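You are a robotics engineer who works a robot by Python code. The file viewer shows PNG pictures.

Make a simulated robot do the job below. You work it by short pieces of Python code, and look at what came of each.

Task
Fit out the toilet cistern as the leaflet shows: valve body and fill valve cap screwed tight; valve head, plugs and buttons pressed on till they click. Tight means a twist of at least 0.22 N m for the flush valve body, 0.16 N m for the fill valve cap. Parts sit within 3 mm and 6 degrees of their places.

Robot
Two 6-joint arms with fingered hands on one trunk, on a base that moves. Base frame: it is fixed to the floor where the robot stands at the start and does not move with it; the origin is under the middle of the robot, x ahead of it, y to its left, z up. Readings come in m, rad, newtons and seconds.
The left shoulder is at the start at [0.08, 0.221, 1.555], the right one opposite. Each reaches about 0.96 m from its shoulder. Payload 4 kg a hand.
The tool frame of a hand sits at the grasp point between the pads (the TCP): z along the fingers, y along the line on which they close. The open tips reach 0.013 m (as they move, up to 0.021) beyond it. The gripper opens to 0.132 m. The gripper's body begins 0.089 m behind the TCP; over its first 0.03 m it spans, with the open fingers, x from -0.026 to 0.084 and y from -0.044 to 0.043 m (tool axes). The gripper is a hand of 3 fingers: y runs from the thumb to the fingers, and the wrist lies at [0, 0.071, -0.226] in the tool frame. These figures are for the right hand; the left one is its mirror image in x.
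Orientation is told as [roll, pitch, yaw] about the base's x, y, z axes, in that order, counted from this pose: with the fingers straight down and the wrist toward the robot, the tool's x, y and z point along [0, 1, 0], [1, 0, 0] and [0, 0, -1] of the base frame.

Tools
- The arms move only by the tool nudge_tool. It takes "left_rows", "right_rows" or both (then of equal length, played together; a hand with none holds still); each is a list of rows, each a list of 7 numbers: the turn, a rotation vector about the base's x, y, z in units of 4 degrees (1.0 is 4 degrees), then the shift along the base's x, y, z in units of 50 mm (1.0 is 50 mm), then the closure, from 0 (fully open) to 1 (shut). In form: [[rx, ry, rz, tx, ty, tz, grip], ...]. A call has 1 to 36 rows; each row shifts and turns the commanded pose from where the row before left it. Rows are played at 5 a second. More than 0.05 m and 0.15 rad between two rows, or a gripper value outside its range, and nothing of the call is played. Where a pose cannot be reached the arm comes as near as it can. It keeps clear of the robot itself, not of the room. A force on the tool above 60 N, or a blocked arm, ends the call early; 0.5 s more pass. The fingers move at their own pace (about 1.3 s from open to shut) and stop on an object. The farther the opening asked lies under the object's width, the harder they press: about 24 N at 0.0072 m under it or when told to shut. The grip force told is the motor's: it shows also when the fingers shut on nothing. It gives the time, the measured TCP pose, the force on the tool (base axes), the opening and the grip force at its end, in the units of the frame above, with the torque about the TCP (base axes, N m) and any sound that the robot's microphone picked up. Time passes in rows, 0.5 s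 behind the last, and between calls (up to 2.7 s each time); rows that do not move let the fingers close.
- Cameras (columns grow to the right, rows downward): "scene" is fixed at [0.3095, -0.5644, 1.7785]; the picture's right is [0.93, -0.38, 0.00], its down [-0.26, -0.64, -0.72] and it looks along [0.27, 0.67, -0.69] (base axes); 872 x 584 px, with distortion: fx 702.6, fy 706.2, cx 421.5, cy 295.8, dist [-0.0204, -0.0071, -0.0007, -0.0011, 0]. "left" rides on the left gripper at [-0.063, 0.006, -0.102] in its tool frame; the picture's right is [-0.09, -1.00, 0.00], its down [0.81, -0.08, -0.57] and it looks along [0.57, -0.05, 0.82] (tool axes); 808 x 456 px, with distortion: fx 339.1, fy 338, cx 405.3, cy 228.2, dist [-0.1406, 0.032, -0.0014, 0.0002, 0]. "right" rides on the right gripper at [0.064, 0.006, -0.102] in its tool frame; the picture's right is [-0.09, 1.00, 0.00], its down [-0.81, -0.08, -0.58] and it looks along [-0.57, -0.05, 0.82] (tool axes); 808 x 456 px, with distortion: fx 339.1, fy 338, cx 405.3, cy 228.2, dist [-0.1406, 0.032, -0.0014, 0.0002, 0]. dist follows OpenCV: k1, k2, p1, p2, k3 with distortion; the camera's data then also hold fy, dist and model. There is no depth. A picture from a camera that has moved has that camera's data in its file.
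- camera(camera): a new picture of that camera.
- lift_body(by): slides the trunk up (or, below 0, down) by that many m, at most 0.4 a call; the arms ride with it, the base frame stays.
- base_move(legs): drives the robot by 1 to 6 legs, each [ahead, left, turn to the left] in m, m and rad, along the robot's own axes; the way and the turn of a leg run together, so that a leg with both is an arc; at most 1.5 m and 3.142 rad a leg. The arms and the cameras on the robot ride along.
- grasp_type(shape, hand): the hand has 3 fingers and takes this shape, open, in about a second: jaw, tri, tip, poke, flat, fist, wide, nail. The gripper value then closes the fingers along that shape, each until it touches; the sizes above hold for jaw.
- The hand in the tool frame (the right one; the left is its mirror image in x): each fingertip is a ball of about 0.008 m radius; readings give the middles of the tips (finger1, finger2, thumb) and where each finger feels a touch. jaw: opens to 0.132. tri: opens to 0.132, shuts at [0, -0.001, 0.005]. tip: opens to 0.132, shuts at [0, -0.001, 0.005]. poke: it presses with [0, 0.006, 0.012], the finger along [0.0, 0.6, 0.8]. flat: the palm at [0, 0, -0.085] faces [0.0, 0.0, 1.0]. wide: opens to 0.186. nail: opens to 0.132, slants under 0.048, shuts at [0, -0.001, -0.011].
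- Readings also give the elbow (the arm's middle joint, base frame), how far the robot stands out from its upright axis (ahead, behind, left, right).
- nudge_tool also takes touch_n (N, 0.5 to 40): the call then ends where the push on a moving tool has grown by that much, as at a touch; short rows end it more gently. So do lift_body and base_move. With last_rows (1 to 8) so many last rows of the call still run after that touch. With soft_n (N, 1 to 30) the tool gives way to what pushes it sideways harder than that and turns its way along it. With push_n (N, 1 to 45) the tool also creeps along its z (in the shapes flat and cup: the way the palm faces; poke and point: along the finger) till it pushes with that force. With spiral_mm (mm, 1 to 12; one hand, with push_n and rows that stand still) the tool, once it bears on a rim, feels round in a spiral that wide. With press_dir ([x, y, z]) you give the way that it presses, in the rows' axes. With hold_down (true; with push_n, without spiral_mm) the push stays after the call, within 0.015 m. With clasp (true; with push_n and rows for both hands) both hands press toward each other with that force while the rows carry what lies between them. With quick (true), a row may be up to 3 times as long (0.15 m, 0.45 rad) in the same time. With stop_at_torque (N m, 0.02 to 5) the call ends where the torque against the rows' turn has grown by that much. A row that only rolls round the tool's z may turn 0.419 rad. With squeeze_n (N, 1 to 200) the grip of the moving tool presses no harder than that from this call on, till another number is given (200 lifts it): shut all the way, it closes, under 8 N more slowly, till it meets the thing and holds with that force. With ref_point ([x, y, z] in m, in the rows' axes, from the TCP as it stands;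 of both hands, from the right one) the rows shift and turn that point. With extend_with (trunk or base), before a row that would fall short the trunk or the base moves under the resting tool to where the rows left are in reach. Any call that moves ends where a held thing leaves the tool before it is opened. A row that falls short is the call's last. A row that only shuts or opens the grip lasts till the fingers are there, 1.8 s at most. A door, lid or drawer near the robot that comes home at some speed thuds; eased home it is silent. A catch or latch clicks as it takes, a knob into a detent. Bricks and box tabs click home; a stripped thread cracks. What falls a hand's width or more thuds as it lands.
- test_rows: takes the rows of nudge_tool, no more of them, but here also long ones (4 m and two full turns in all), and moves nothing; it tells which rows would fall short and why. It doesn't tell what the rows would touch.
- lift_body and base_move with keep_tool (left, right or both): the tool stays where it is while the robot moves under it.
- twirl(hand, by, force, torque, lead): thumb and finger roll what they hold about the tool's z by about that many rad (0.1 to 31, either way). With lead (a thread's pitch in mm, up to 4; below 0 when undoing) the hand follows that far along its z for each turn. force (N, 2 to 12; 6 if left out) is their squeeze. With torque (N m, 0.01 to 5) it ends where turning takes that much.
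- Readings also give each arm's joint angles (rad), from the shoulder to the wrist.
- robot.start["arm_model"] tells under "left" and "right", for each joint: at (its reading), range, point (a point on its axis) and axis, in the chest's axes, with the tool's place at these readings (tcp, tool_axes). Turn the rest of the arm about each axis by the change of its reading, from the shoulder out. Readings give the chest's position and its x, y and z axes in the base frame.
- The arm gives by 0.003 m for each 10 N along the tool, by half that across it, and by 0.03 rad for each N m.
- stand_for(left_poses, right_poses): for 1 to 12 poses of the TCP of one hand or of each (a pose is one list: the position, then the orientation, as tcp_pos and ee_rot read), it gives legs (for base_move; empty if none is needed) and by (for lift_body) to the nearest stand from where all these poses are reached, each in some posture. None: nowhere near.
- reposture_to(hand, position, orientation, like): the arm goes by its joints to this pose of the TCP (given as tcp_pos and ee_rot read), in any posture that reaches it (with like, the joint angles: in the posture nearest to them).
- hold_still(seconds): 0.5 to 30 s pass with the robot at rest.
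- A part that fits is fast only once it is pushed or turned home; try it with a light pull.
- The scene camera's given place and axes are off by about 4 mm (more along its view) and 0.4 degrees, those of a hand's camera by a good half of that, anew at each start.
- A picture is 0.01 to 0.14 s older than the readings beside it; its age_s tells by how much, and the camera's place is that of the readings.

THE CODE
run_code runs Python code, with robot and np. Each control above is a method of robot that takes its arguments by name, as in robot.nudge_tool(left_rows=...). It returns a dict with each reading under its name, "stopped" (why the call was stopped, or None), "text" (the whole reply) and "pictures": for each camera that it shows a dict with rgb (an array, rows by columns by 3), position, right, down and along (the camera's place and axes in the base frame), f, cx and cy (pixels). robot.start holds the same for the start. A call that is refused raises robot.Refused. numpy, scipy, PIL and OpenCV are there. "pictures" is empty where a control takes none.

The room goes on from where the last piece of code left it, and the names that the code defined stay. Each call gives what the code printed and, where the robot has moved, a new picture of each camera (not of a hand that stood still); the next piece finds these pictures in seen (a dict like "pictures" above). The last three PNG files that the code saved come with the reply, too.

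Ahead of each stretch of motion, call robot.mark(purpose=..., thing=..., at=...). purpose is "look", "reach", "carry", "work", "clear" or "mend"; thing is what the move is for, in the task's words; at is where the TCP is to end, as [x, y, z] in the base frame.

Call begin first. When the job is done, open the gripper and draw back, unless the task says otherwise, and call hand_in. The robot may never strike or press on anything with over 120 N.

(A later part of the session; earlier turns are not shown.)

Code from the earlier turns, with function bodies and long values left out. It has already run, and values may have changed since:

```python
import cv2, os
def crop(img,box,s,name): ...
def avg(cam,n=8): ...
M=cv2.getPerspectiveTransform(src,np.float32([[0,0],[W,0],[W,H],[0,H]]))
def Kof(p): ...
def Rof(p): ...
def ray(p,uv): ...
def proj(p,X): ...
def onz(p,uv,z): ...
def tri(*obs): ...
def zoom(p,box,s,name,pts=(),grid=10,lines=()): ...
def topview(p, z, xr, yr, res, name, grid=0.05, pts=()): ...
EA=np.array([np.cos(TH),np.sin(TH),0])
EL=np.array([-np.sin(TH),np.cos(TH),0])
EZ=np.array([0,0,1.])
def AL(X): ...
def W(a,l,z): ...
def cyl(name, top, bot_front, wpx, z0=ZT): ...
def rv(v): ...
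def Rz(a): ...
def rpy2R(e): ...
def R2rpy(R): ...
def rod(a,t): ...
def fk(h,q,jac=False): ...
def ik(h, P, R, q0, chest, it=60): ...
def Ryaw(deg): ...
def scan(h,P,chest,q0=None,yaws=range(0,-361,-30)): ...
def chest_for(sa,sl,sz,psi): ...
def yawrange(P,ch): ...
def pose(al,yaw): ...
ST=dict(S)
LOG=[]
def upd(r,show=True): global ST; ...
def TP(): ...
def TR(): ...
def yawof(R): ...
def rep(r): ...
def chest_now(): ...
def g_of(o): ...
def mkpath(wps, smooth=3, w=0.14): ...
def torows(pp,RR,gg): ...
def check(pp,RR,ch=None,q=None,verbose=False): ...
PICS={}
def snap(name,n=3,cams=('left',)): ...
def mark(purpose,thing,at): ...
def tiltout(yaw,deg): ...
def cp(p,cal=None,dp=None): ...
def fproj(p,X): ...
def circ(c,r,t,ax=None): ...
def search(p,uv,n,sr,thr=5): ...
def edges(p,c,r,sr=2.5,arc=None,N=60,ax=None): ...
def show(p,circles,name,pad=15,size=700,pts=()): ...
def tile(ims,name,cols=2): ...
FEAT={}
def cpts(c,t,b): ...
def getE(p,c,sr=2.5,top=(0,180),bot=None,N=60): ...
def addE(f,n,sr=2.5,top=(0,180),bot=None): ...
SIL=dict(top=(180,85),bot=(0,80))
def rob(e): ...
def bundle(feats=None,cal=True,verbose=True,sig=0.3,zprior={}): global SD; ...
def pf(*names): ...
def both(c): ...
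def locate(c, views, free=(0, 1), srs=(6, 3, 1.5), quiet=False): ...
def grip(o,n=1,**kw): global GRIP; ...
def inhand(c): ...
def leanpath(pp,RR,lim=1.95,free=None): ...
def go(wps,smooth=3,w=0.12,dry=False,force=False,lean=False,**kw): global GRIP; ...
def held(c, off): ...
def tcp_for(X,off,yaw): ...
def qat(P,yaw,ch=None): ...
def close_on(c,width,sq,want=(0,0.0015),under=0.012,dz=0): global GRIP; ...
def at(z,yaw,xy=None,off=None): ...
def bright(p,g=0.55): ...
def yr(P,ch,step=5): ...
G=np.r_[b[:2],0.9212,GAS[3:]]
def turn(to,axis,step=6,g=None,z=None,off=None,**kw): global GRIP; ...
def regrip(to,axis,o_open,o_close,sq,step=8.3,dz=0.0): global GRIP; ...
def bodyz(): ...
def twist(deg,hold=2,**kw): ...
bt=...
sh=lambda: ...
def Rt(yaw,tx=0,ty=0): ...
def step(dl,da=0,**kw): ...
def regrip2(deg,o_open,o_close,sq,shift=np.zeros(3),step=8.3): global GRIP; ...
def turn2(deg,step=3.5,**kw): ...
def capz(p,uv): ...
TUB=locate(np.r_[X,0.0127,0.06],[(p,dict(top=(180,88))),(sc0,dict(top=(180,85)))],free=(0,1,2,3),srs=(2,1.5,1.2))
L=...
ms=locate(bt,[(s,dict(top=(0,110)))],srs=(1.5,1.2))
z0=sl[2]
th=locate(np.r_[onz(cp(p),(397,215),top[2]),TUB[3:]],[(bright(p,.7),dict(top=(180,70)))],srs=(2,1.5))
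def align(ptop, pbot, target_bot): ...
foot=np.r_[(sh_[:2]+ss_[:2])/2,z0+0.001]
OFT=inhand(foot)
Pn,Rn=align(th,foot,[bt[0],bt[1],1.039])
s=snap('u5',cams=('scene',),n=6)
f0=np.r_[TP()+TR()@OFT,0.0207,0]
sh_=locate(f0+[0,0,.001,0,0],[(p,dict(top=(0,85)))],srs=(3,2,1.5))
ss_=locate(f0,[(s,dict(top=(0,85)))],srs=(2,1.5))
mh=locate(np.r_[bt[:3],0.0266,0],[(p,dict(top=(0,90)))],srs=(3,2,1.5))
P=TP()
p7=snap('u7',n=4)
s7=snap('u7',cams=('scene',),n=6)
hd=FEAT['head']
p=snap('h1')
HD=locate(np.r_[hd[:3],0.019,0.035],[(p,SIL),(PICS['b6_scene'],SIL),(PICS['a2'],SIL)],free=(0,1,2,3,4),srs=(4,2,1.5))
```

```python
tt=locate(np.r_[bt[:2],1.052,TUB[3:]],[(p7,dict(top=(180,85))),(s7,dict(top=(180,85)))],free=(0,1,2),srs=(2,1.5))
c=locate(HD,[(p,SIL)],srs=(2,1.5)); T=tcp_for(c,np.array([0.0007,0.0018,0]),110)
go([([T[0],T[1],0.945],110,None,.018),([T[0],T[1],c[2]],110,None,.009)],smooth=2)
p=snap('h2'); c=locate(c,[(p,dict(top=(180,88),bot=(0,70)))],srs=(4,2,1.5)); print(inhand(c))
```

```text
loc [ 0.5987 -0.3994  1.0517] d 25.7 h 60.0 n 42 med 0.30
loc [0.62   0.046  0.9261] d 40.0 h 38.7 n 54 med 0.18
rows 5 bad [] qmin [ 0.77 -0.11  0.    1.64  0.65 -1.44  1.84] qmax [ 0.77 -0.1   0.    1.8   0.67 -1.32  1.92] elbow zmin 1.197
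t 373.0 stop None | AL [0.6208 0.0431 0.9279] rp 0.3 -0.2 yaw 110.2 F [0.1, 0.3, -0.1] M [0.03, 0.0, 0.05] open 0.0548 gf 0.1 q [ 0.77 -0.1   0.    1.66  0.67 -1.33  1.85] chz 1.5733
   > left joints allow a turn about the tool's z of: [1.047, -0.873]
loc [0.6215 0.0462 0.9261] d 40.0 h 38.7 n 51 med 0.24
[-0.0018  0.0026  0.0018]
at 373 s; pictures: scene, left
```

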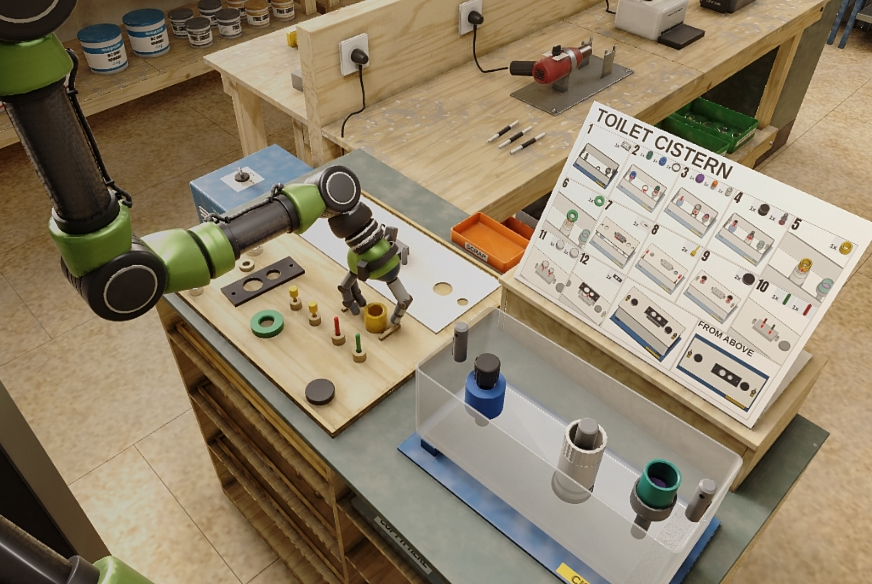

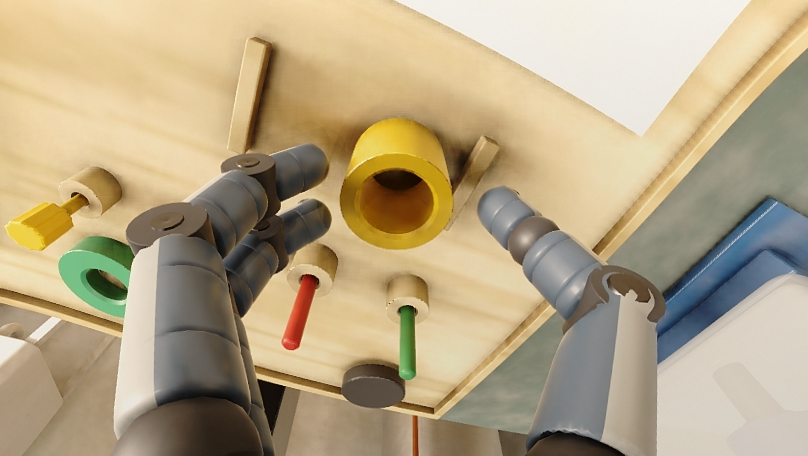

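```python
close_on(c,0.04,18,want=(0.0007,0.0018),under=0.016,dz=-0.0015)
p=snap('h3'); c=locate(c,[(p,dict(top=(180,55),bot=(0,60)))],srs=(4,2,1.5)); OFF=inhand(c); print(OFF)
P=TP(); T=tcp_for(tt,OFF,70)
mark('carry','yellow valve head onto the tube',[T[0],T[1],1.042])
go([(P+[0,0,.04],None,None,.015),(W(.615,-.02,1.11),105,None,.045),(W(.61,-.16,1.145),90,None,.045),([T[0],T[1],1.14],70,None,.045),([T[0],T[1],1.105],70,None,.02)],lean=True)
p=snap('h4',n=4); s=snap('h4',cams=('scene',),n=6)
tile([zoom(bright(p,.8),(330,40,480,260),3,None,grid=20),zoom(bright(s,.8),(550,375,640,475),7,None)],'a.png')
```

```text
t 374.2 stop None | AL [0.624  0.046  0.9259] rp 0.3 -0.2 yaw 110.2 F [0.2, 0.2, -0.2] M [-0.01, -0.03, -0.01] open 0.0332 gf 17.8 q [ 0.77 -0.09  0.    1.65  0.67 -1.33  1.84] chz 1.5733
   > left_touch: [[-0.0099, 0.0195, 0.0046], [0.0108, 0.0206, 0.0051], [0.0006, -0.0174, 0.0038]]
   > left joints allow a turn about the tool's z of: [1.222, -0.873]
loc [0.6204 0.046  0.9261] d 40.0 h 38.7 n 36 med 0.20
[ 0.0033  0.0012 -0.0002]
rows 19 bad [] qmin [-0.1  -0.1   0.    1.21  0.58 -1.72  1.85] qmax [ 0.77  0.6   0.    2.08  0.66 -1.33  2.32] elbow zmin 1.197
t 378.9 stop None | AL [ 0.5997 -0.401   1.1038] rp -0.1 -0.2 yaw 70.3 F [0.0, 1.4, 0.6] M [-0.04, 0.03, -0.04] open 0.0333 gf 17.9 q [-0.1   0.59  0.    1.24  0.59 -1.44  2.15] chz 1.574
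   > left_touch: [[-0.0097, 0.0177, 0.0044], [0.0089, 0.0196, 0.0043], [0.001, -0.0182, 0.0035]]
   > left joints allow a turn about the tool's z of: [1.396, -0.698]
at 379 s; pictures: scene, left, a.png
```

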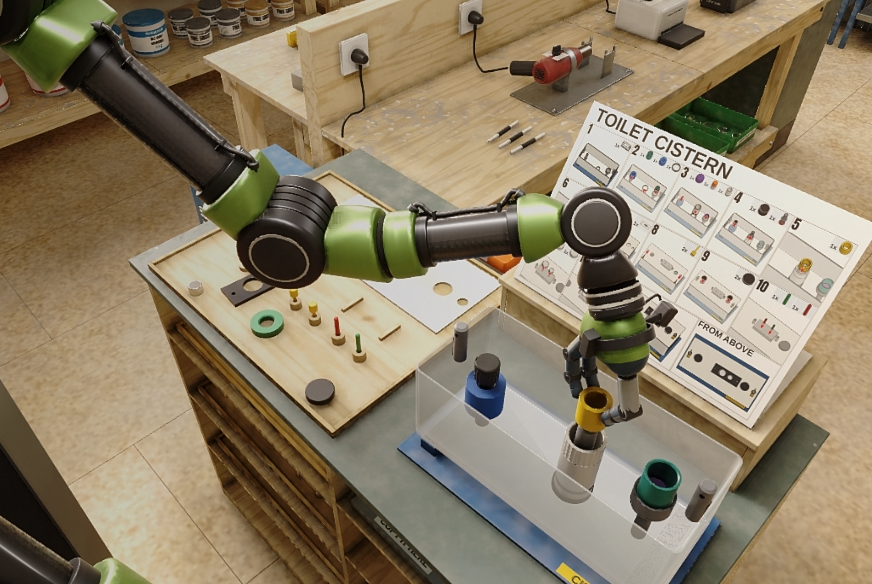

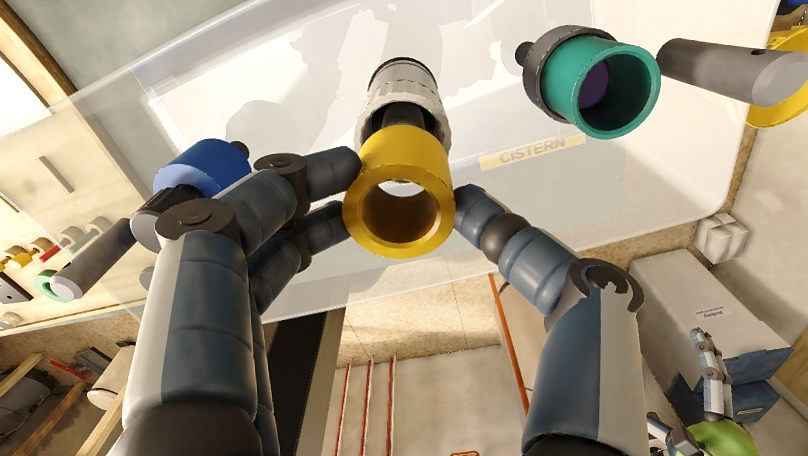

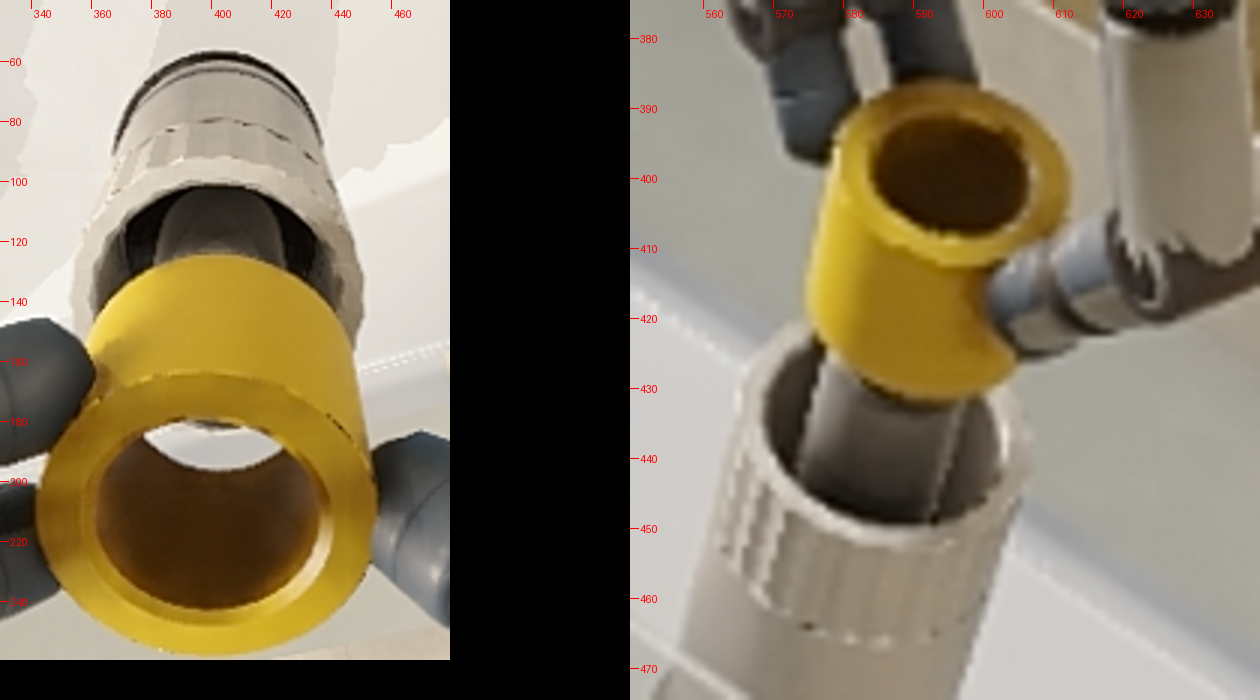

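```python
c0=held(HD,OFF); c0[3]=0.0201; c0[4]=0.0375
ht=locate(c0,[(p,dict(top=(180,60))),(p,dict(top=(0,60))),(s,dict(top=(180,85)))],free=(0,1,2),srs=(3,2,1.5))
hb=locate(ht,[(p,dict(top=None,bot=(0,65)))],srs=(3,2,1.5))
hs=locate(ht,[(s,dict(top=None,bot=(-25,55)))],srs=(2,1.5))
hbi=locate(np.r_[ht[:2],ht[2]-0.0375,0.0138,0],[(p,dict(top=(180,50)))],srs=(3,2,1.5))
mh=locate(bt,[(p,dict(top=(0,70)))],srs=(3,2,1.5)); ms=locate(bt,[(s,dict(top=(0,110)))],srs=(1.5,1.2))
tile([show(p,[ht,both(hb)[1],mh,hbi],None,size=600),show(s,[ht,both(hs)[1],ms],None,size=600)],'a.png')
```

```text
loc [ 0.5987 -0.3996  1.1061] d 40.2 h 37.5 n 65 med 0.23
loc [ 0.5991 -0.4005  1.1061] d 40.2 h 37.5 n 21 med 0.14
loc [ 0.599  -0.4     1.1061] d 40.2 h 37.5 n 18 med 0.13
loc [ 0.5985 -0.4005  1.0686] d 27.6 h 0.0 n 16 med 0.10
loc [ 0.598  -0.3994  1.0304] d 43.1 h 10.0 n 22 med 0.13
loc [ 0.599  -0.399   1.0304] d 43.1 h 10.0 n 35 med 0.13
at 379 s; pictures: a.png
```

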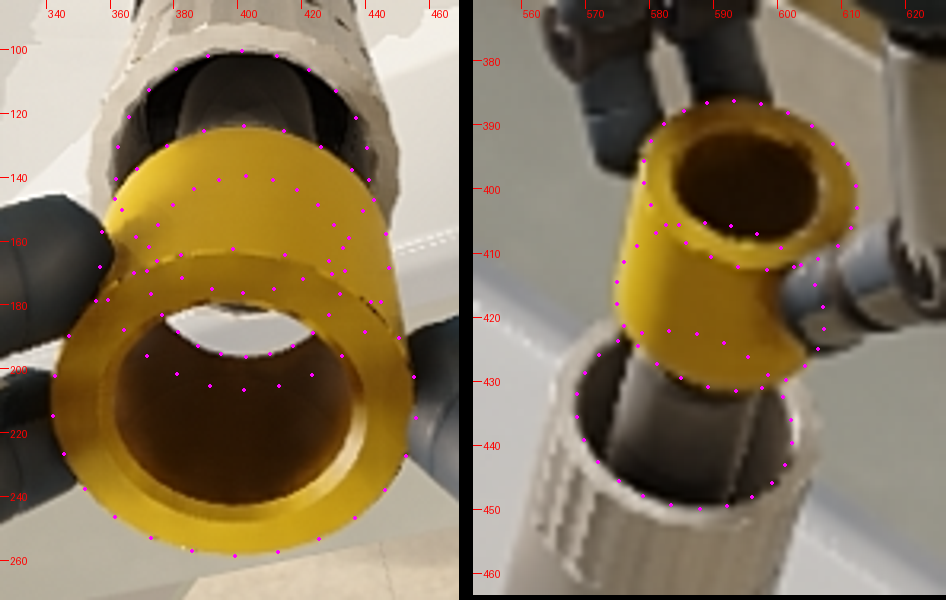

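```python
P=TP()-0.0005*EA+0.0008*EL
go([([P[0],P[1],1.092],None,None,.005),([P[0],P[1],1.036],None,None,.003)],smooth=1,touch_n=4)
p=snap('h5',n=4); s=snap('h5',cams=('scene',),n=6)
tile([zoom(bright(p,.8),(330,40,480,260),3,None,grid=20),zoom(bright(s,.8),(550,395,640,485),7,None)],'a.png')
```

```text
rows 22 bad [] qmin [-0.1   0.58  0.    1.04  0.59 -1.43  2.03] qmax [-0.1   0.59  0.    1.22  0.61 -1.28  2.14] elbow zmin 1.282
t 383.5 stop stopped in row 21 (left hand): the force on the tool changed by as much as was asked; the commanded pose now lies on the row's line, as far along as the tool got | AL [ 0.6026 -0.4002  1.0467] rp 0.0 -0.2 yaw 70.3 F [-0.1, -0.2, 1.4] M [0.04, 0.01, -0.05] open 0.033 gf 18.1 q [-0.1   0.58  0.    1.09  0.6  -1.31  2.06] chz 1.574
   > left_touch: [[-0.0105, 0.0174, 0.0054], [0.011, 0.0195, 0.0059], [0.0016, -0.0183, 0.0041]]
   > left joints allow a turn about the tool's z of: [1.047, -0.698]
   > stopped in row 21 (left hand): the force on the tool changed by as much as was asked; the commanded pose now lies on the row's line, as far along as the tool got
at 384 s; pictures: scene, left, a.png
```

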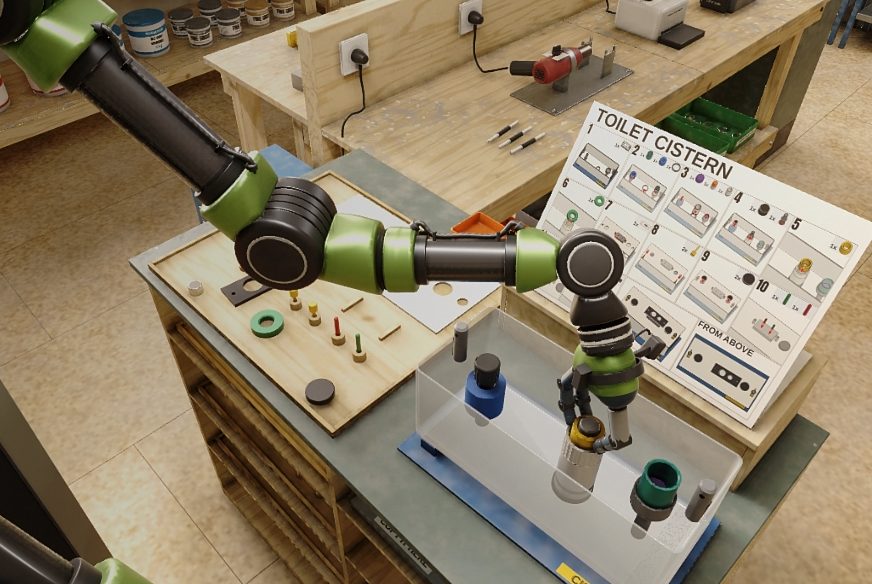

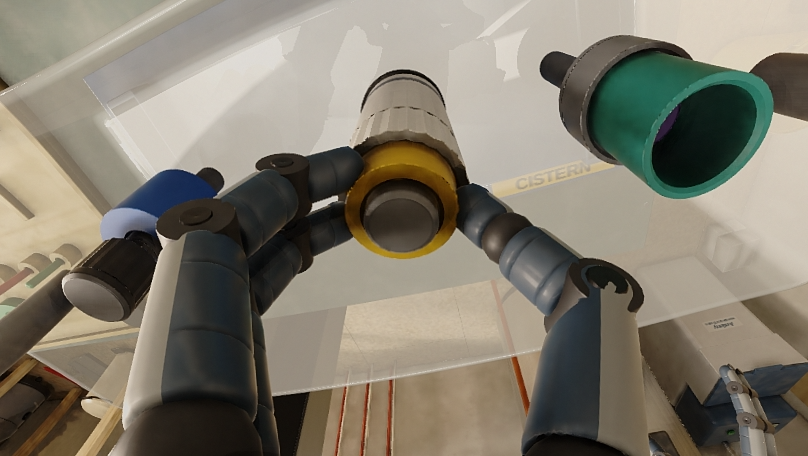

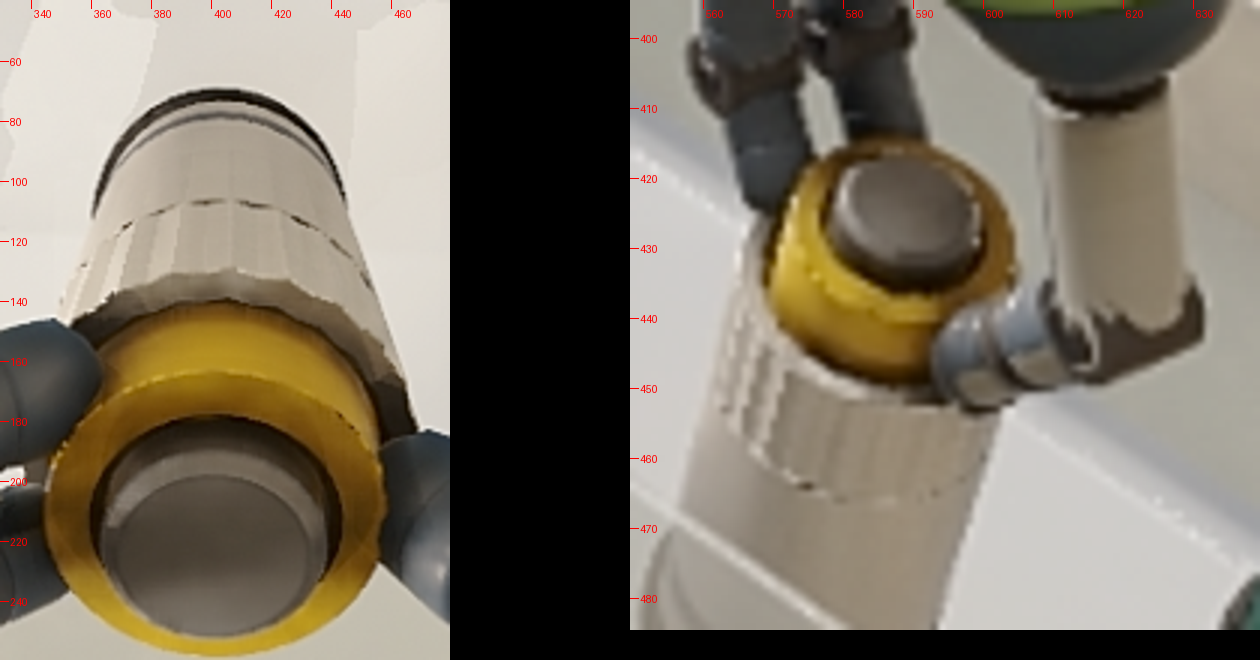

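```python
mark('work','press the yellow valve head till it clicks',TP())
grip(0.047)
P=TP(); go([(P+[0,0,.022],None,None,.011)],smooth=1)
p=snap('h6',n=4); s=snap('h6',cams=('scene',),n=6)
def headz(p,s,z):
    c=np.r_[bt[:2],z,0.0201,0.0375]
    return locate(c,[(p,dict(top=(0,70))),(s,dict(top=(180,70))),(s,dict(top=(0,70)))],free=(0,1,2),srs=(3,2,1.5))
tile([zoom(bright(p,.8),(330,40,480,260),3,None,grid=20),zoom(bright(s,.8),(550,395,640,485),7,None)],'a.png')
```

```text
t 384.9 stop None | AL [ 0.6006 -0.4016  1.0475] rp -0.1 -0.2 yaw 70.3 F [0.1, 0.5, -0.1] M [-0.04, 0.05, -0.01] open 0.0466 gf 0.0 q [-0.1   0.58  0.    1.09  0.61 -1.31  2.06] chz 1.574
   > left_mean force: [-0.03, -0.05, 0.03]
   > left joints allow a turn about the tool's z of: [1.047, -0.698]
rows 2 bad [] qmin [-0.1   0.58  0.    1.07  0.6  -1.35  2.05] qmax [-0.1   0.58  0.    1.13  0.61 -1.3   2.09] elbow zmin 1.283
t 385.9 stop None | AL [ 0.6012 -0.3991  1.068 ] rp -0.1 -0.2 yaw 70.3 F [-0.2, 0.3, -0.2] M [0.0, 0.01, 0.02] open 0.0471 gf 0.0 q [-0.1   0.58  0.    1.16  0.6  -1.36  2.1 ] chz 1.574
   > left joints allow a turn about the tool's z of: [1.222, -0.698]
at 386 s; pictures: scene, left, a.png
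```

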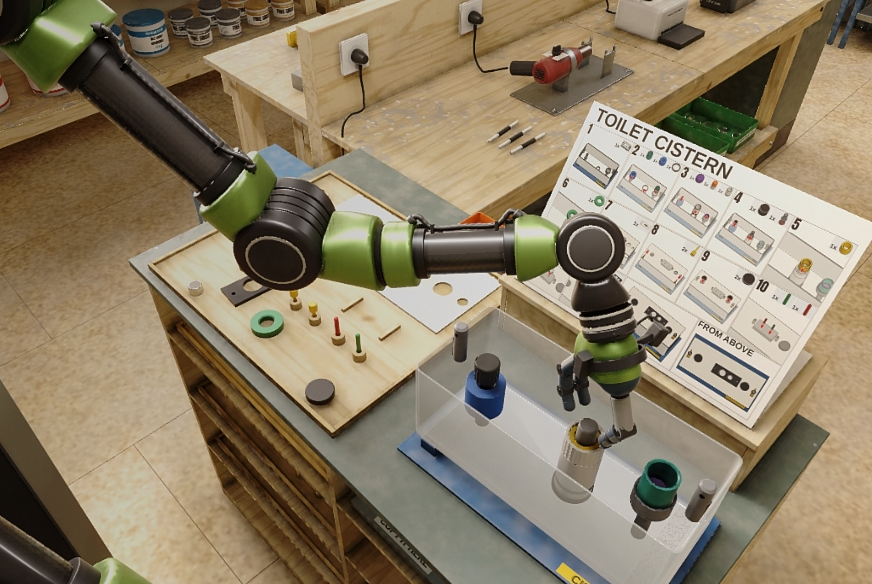

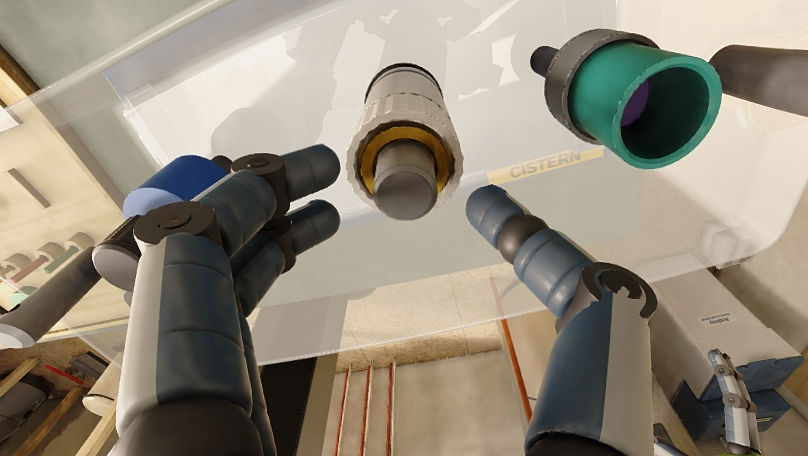

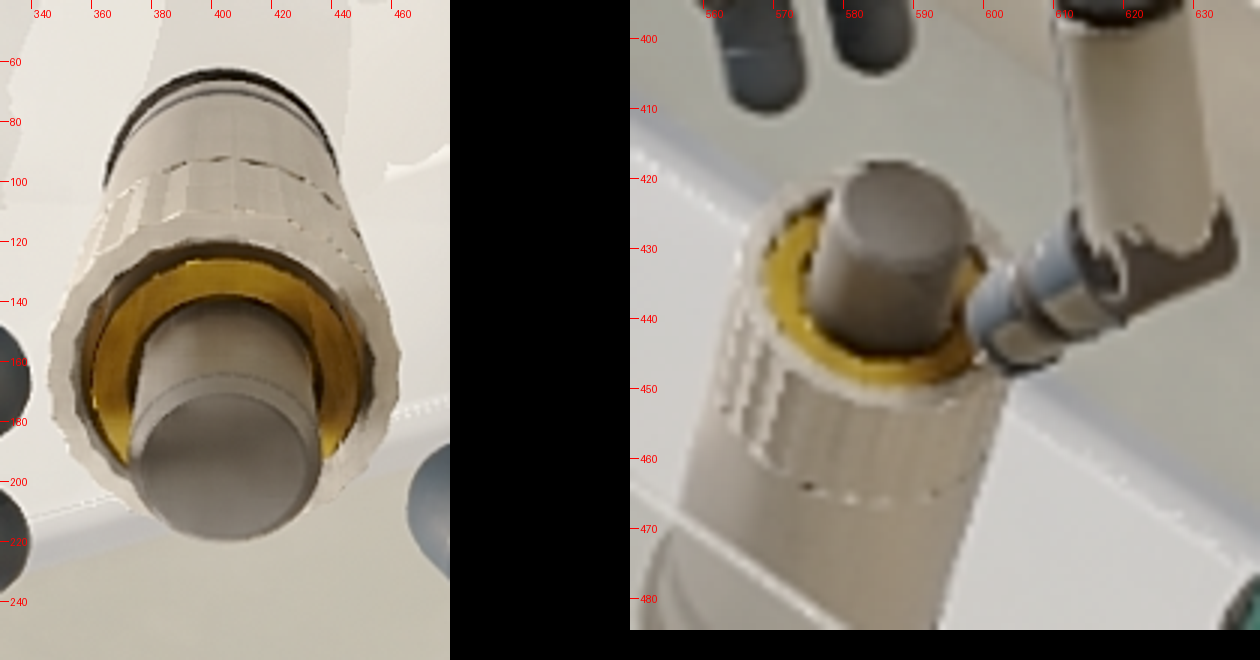

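```python
print(LOG[-2]['text'][-300:])
pb=bright(p,.8); sb=bright(s,.8)
bo=locate(np.r_[bt[:3],0.0265,0],[(pb,dict(top=(90,45))),(pb,dict(top=(-90,45)))],free=(0,1,3),srs=(2,1.5))
for z in (1.028,1.031,1.034):
    ho=locate(np.r_[bt[:2],z,0.0201,0],[(pb,dict(top=(0,110)))],free=(0,1,3),srs=(2.5,1.5))
tile([zoom(pb,(340,100,470,225),6,None,grid=10),zoom(sb,(558,412,612,458),14,None,grid=5)],'a.png')
zoom(PICS['sc0']|{'rgb':L},(30,640,380,950),2.2,'b.png',grid=0)
```

```text
about the tool's z of: [1.047, -0.698]
trunk travel left (down, up): [-0.826, 0.014]
robot x, y, heading: [0.0323, 0.0348, -0.406]
stands out: [0.774, 0.29, 0.298, 0.449]
chest position: [0.0366, 0.0286, 1.574]
chest axes: [[0.9189, -0.3945, -0.0035], [0.3945, 0.9189, 0.0007], [0.0029, -0.002, 1.0]]
loc [ 0.5993 -0.399   1.0304] d 52.9 h 0.0 n 16 med 0.42
loc [ 0.5989 -0.3985  1.028 ] d 40.4 h 0.0 n 31 med 0.46
loc [ 0.6    -0.3986  1.031 ] d 39.8 h 0.0 n 30 med 0.52
loc [ 0.5996 -0.398   1.034 ] d 40.0 h 0.0 n 26 med 0.30
Traceback (most recent call last):
  File "code102", line 8, in <module>
    zoom(PICS['sc0']|{'rgb':L},(30,640,380,950),2.2,'b.png',grid=0)
    ~~~~^^^^^^^^^^^^^^^^^^^^^^^^^^^^^^^^^^^^^^^^^^^^^^^^^^^^^^^^^^^
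  File "code3", line 34, in zoom
    im=Image.fromarray(p['rgb']).crop((x0,y0,x1,y1)); im=im.resize((int(im.width*s),int(im.height*s)),Image.BICUBIC)
       ~~~~~~~~~~~~~~~^^^^^^^^^^
AttributeError: 'float' object has no attribute '__array_interface__'
at 386 s; pictures: a.png
```

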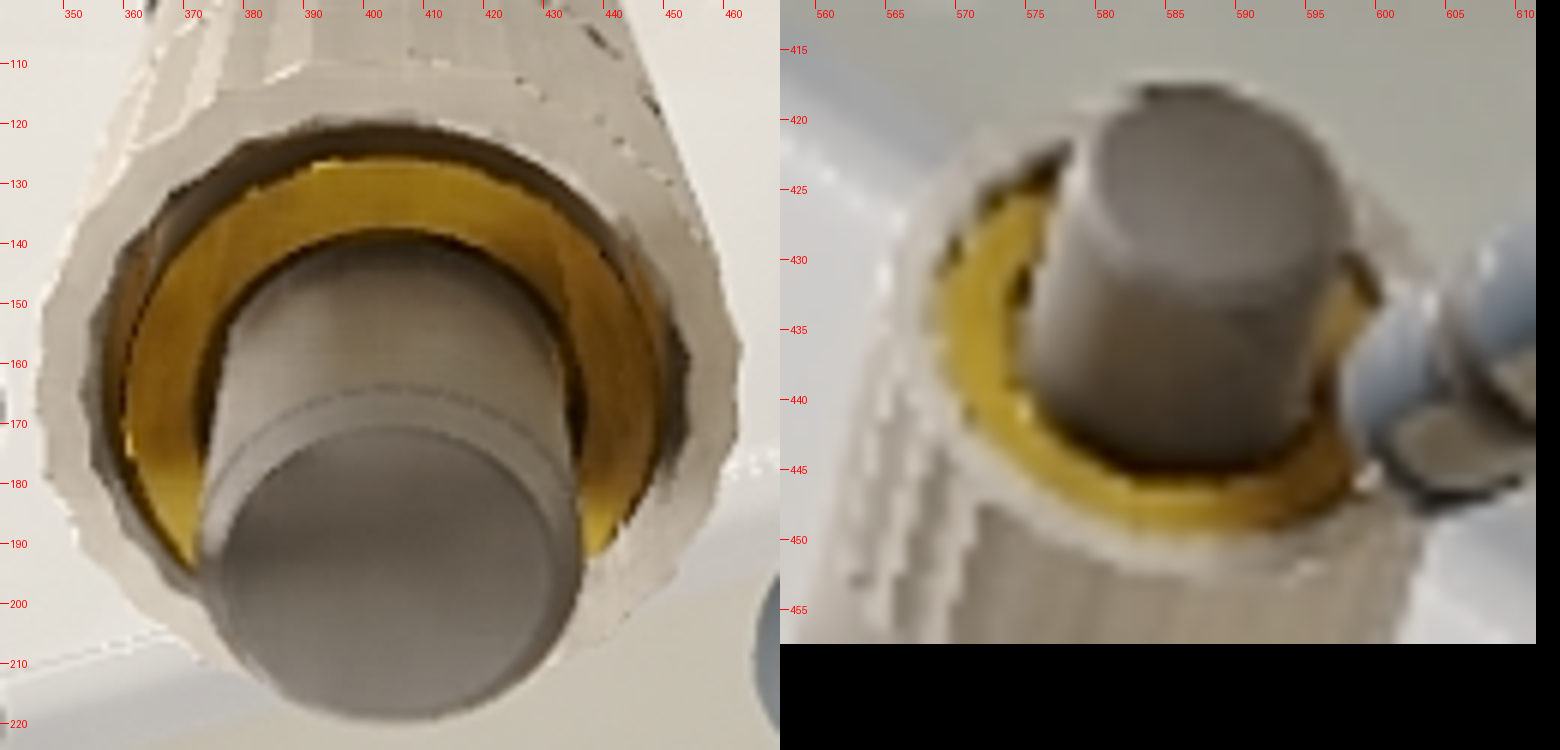

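```python
t2=locate(np.r_[bt[:2],1.0517,TUB[3:]],[(pb,dict(top=(180,85)))],srs=(4,2,1.5)); print(inhand(t2))
T=tcp_for(t2,np.array([0.001,0.002,0]),70)
go([([T[0],T[1],1.068],70,g_of(0.0235),.01)],smooth=1)
go([([T[0],T[1],1.049],70,None,.006),([T[0],T[1],1.038],70,None,.0015)],smooth=1,touch_n=3)
print(ST['left_fingertips'])
```

```text
loc [ 0.598  -0.399   1.0517] d 25.7 h 60.0 n 20 med 0.46
[ 0.003  -0.001   0.0163]
rows 1 bad [] qmin [-0.1   0.58  0.    1.13  0.6  -1.36  2.08] qmax [-0.1   0.58  0.    1.13  0.6  -1.35  2.09] elbow zmin 1.282
t 386.8 stop None | AL [ 0.5984 -0.4026  1.0693] rp 0.2 0.3 yaw 69.8 F [0.9, 0.2, -0.4] M [0.0, 0.0, -0.03] open 0.0253 gf 6.4 q [-0.1   0.58  0.    1.15  0.61 -1.36  2.09] chz 1.574
   > left joints allow a turn about the tool's z of: [1.222, -0.698]
rows 11 bad [] qmin [-0.1   0.58  0.    1.04  0.61 -1.36  2.03] qmax [-0.1   0.58  0.    1.13  0.61 -1.28  2.08] elbow zmin 1.282
t 388.9 stop stopped in row 8 (left hand): the force on the tool changed by as much as was asked; the commanded pose now lies on the row's line, as far along as the tool got | AL [ 0.5971 -0.403   1.0477] rp 0.1 -0.2 yaw 69.8 F [-0.8, -0.1, 1.0] M [0.0, 0.02, -0.04] open 0.0241 gf 0.3 q [-0.11  0.58  0.    1.09  0.61 -1.32  2.06] chz 1.574
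   > left_touch: [-, -, [-0.0008, -0.022, 0.014]]
   > left joints allow a turn about the tool's z of: [1.047, -0.698]
   > stopped in row 8 (left hand): the force on the tool changed by as much as was asked; the commanded pose now lies on the row's line, as far along as the tool got
[[-0.0114, 0.0198, 0.006], [0.0125, 0.0198, 0.0049], [0.0003, -0.021, 0.004]]
at 389 s; pictures: scene, left
```

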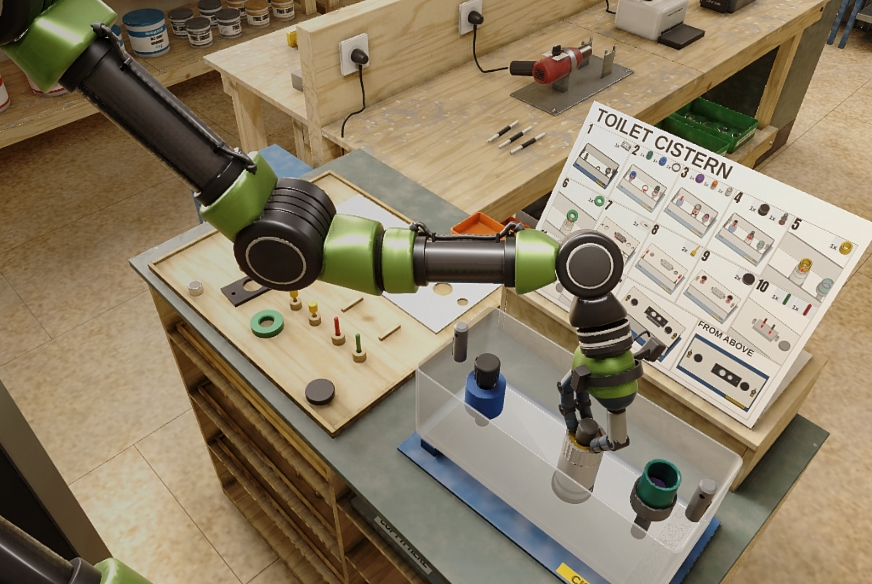

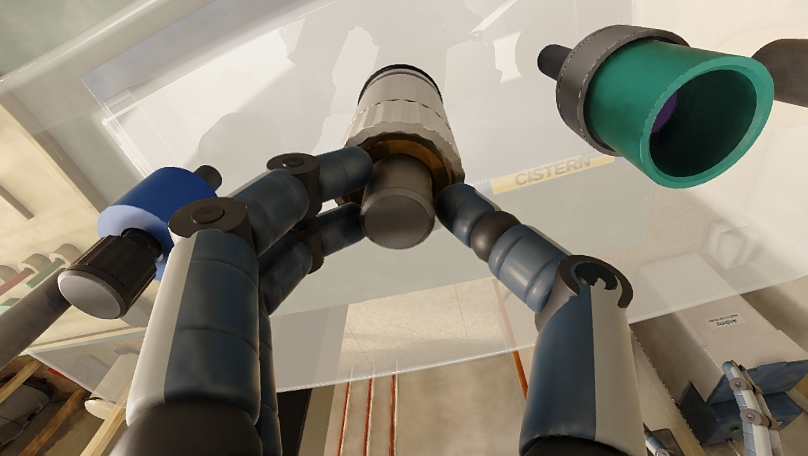

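```python
p8=snap('h7',n=8); s8=snap('h7',cams=('scene',),n=8)
def chan(p,w,gain=1.0):
    q=dict(p); q.pop('sm',None); a=(p['rgb']/255.)**0.6; v=np.clip(128+255*gain*(a@np.array(w)),0,255); q['rgb']=np.repeat(v[...,None],3,2).astype(np.uint8); return q
tile([zoom(bright(p8,.55),(335,110,475,230),5.5,None,grid=10),zoom(chan(PICS['h6_scene'],(1,0,-1)),(558,412,612,458),14,None,grid=5)],'a.png')
Lf=cv2.warpPerspective(np.mean([PICS[n]['rgb'].astype(np.float32) for n in ('sc0','a2_scene','k7_scene','k8_scene')],0).astype(np.uint8),M,(1800,1400),flags=cv2.INTER_LANCZOS4)
tile([zoom({'rgb':Lf},(90,700,380,950),2.6,None,grid=0),zoom({'rgb':Lf},(1480,290,1770,540),2.6,None,grid=0)],'b.png')
```

```text
at 389 s; pictures: a.png, b.png
```

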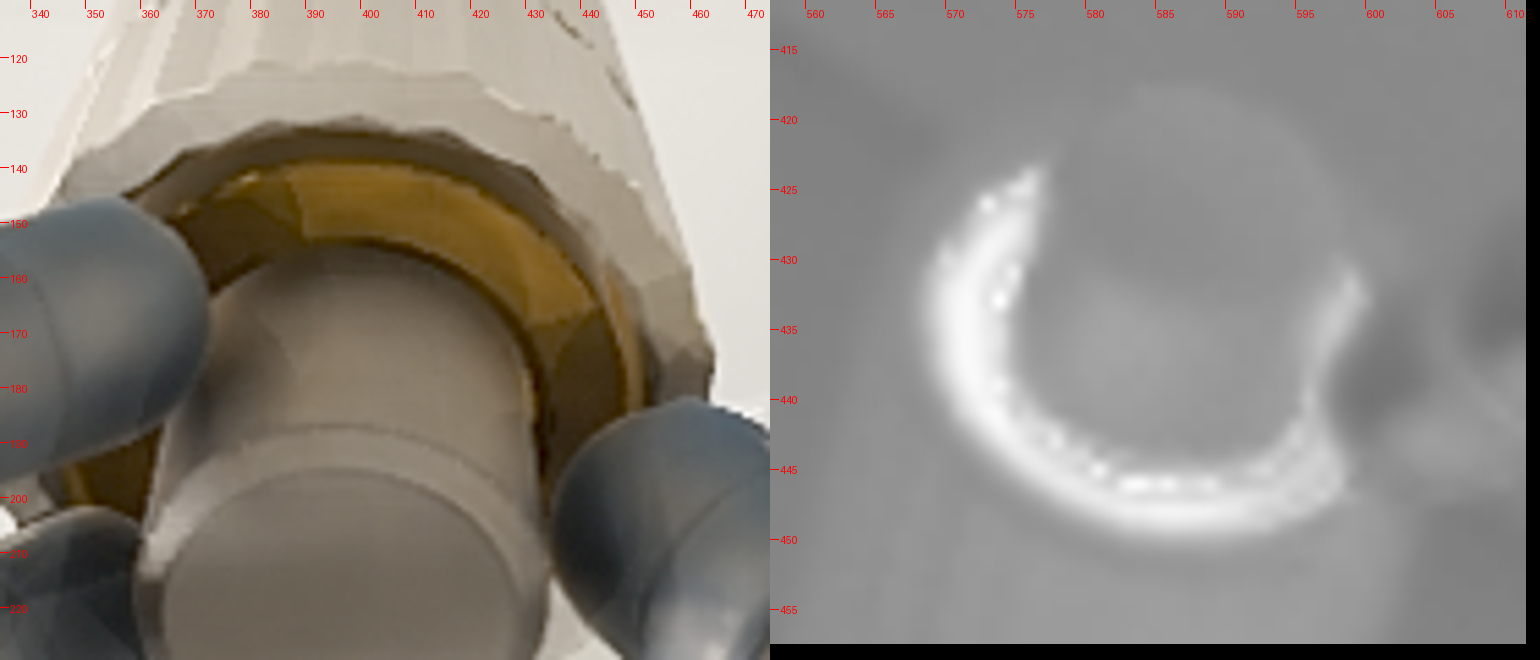

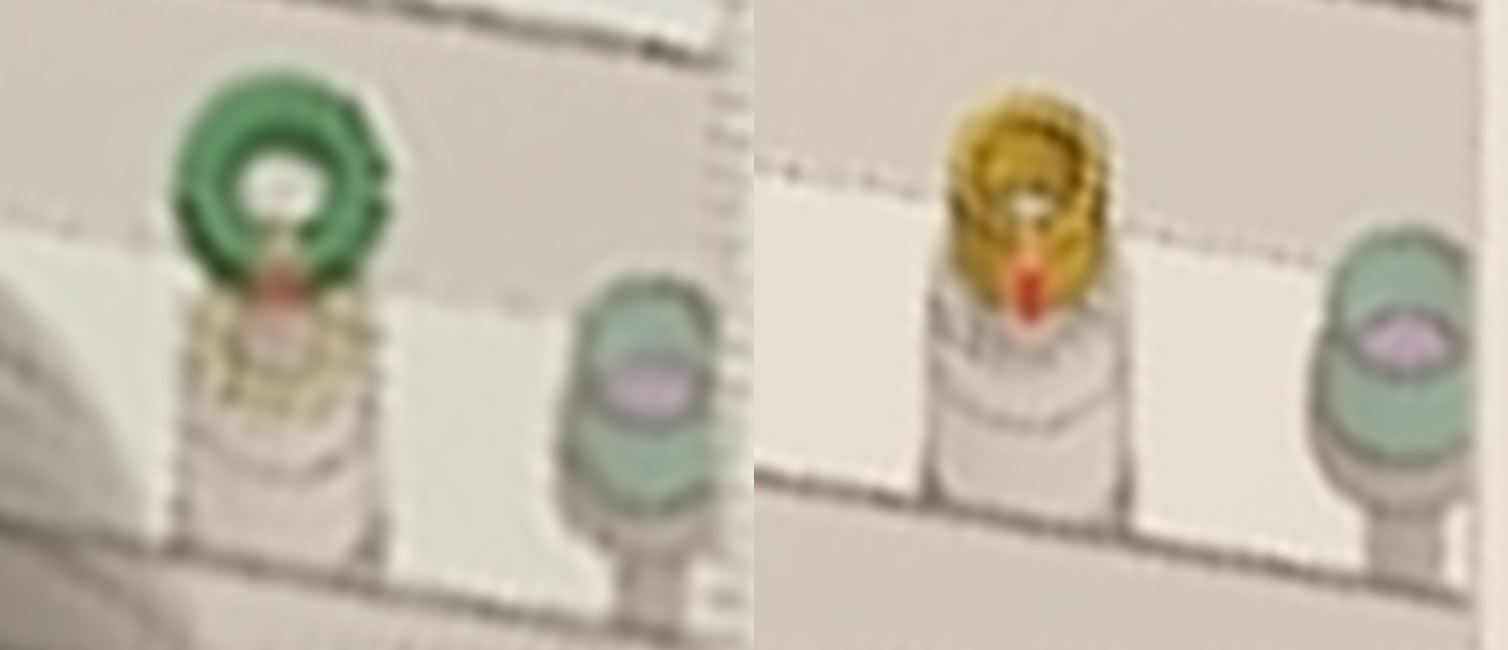

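```python
def fit2(views,c0,free,srs=(2,1.5,1.2)): return locate(c0,views,free=free,srs=srs,quiet=True)
P6,S6,P7=bright(PICS['h6'],.7),bright(PICS['h6_scene'],.7),bright(p8,.55)
res=[]
for nm,q,arcs in (('h6',P6,(0,115)),('h7',P7,(-20,60))):
    m=fit2([(q,dict(top=arcs))],np.r_[onz(cp(q),(404.5,165.5) if nm=='h6' else (398,184),1.0304),0.0224,0],(0,1,3) if nm=='h6' else (0,1))
    y=fit2([(q,dict(top=arcs))],np.r_[m[:3],0.020,0],(0,1,3) if nm=='h6' else (0,1))
    res.append((q,m,y)); print(nm,'mouth',AL(m[:3]),m[3]*2e3,'head',AL(y[:3]),y[3]*2e3,'diff',(AL(y[:3])-AL(m[:3]))*1e3,'cam',AL(cp(q)['position'])-AL(m[:3]))
ys=fit2([(chan(PICS['h6_scene'],(1,0,-1)),dict(top=(-105,45)))],np.r_[bt[:3],0.0201,0],(2,)); print('scene far-left arc z',ys[2])
ys2=fit2([(chan(PICS['h6_scene'],(1,0,-1)),dict(top=(-105,45)))],np.r_[ms[:3],0.0201,0],(2,)); print(ys2[2])
tile([show(q,[m,y],None,size=620) for q,m,y in res]+[show(S6,[ys2,np.r_[ms[:3],0.0224,0]],None,size=620,pad=5)],'a.png')
```

```text
h6 mouth [ 0.5977 -0.4005  1.0304] 44.549351432602776 head [ 0.5971 -0.4002  1.0304] 40.64998773025446 diff [-0.563   0.3172  0.    ] cam [ 0.0627 -0.017   0.1416]
h7 mouth [ 0.5974 -0.3994  1.0304] 44.8 head [ 0.5967 -0.3995  1.0304] 40.0 diff [-0.7747 -0.1177  0.    ] cam [ 0.0603 -0.0202  0.1193]
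scene far-left arc z 1.030770029263389
1.0329486855952765
at 389 s; pictures: a.png
```

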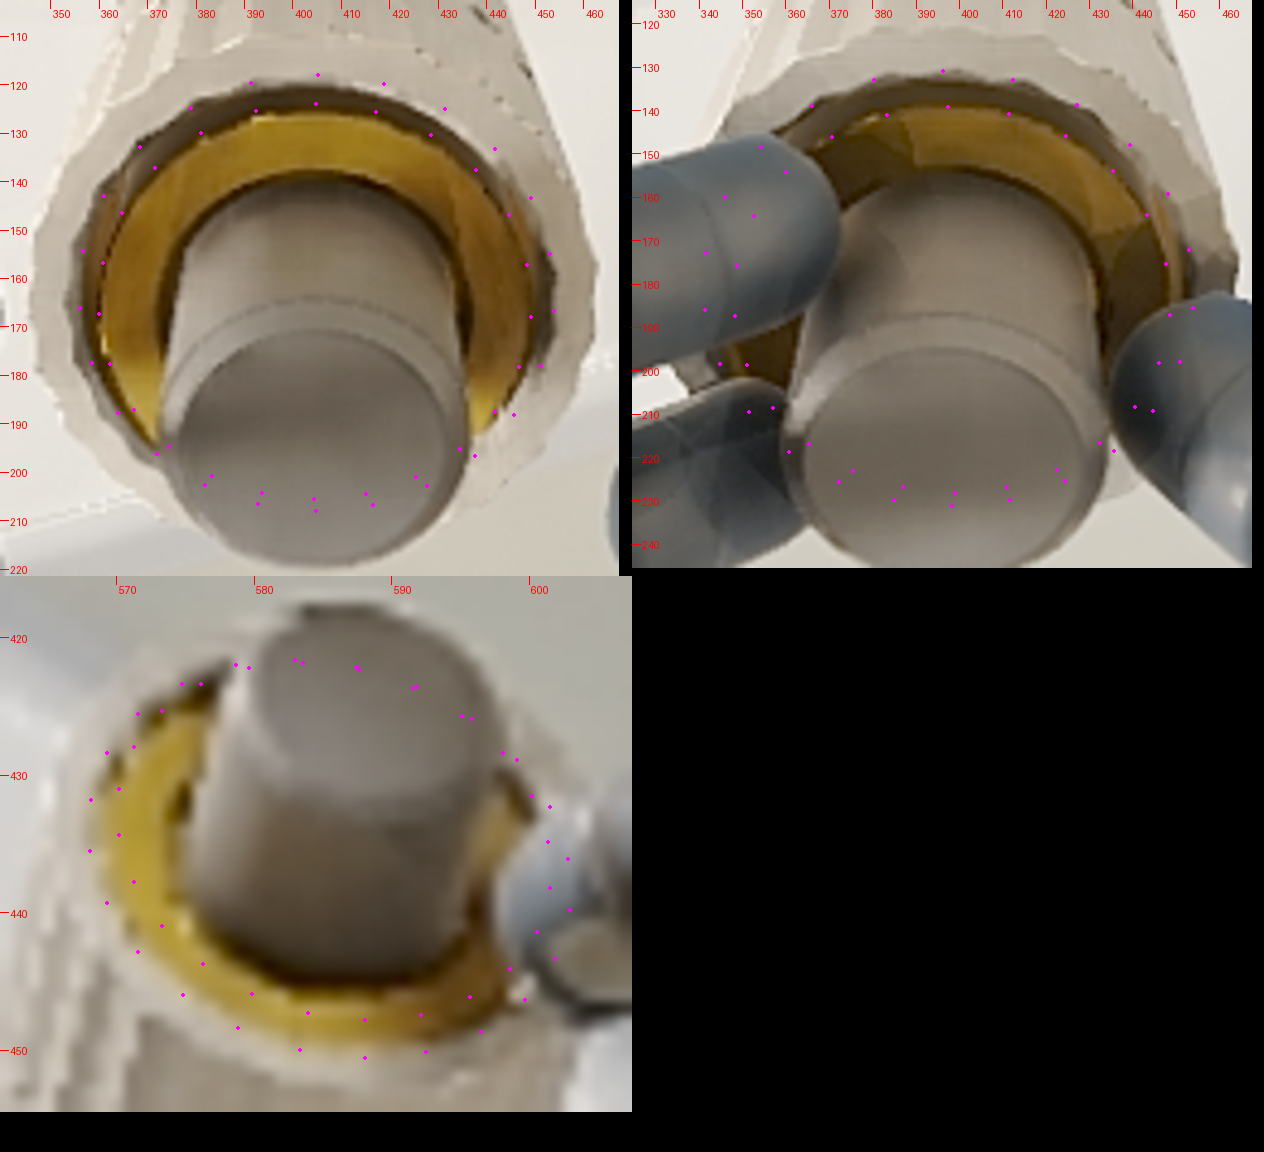

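```python
GRIP=g_of(0.016)
upd(robot.nudge_tool(left_rows=[[0,0,0,0,0,0.002/0.05,g_of(0.0235)],[0,0,0,0,0,0,GRIP]],squeeze_n=5)); print(ST['left_fingertips'])
r=upd(robot.nudge_tool(left_rows=[[0,0,0,0,0,-0.001/0.05,GRIP]]*14,touch_n=20)); print(ST['left_fingertips'])
p9=snap('h8',n=6); zoom(bright(p9,.55),(335,110,475,230),5.5,'a.png',grid=10)
```

```text
t 390.2 stop None | AL [ 0.5981 -0.4007  1.0491] rp 0.0 -0.2 yaw 69.8 F [0.2, -0.7, -0.1] M [0.01, -0.02, -0.02] open 0.0189 gf 5.2 q [-0.11  0.58  0.    1.1   0.6  -1.32  2.06] chz 1.574
   > left_touch: [[-0.0068, 0.0125, 0.0044], [0.0078, 0.0116, 0.005], [0.0009, -0.01, 0.0051]]
   > left joints allow a turn about the tool's z of: [1.047, -0.698]
[[-0.0123, 0.0169, 0.0048], [0.0114, 0.0174, 0.0044], [-0.0003, -0.0176, 0.0044]]
t 393.4 stop None | AL [ 0.5987 -0.4029  1.045 ] rp -0.5 0.1 yaw 69.8 F [-1.9, 1.4, 18.0] M [0.05, -0.05, -0.01] open 0.0203 gf 4.9 q [-0.11  0.58  0.    1.07  0.61 -1.3   2.04] chz 1.5732
   > left_touch: [[-0.0094, 0.0142, 0.0097], [0.0102, 0.0146, 0.0068], [-0.0009, -0.0144, 0.0073]]
   > left joints allow a turn about the tool's z of: [0.873, -0.698]
[[-0.0123, 0.0169, 0.0048], [0.0114, 0.0174, 0.0044], [-0.0006, -0.0167, 0.0026]]
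at 393 s; pictures: scene, left, a.png
```

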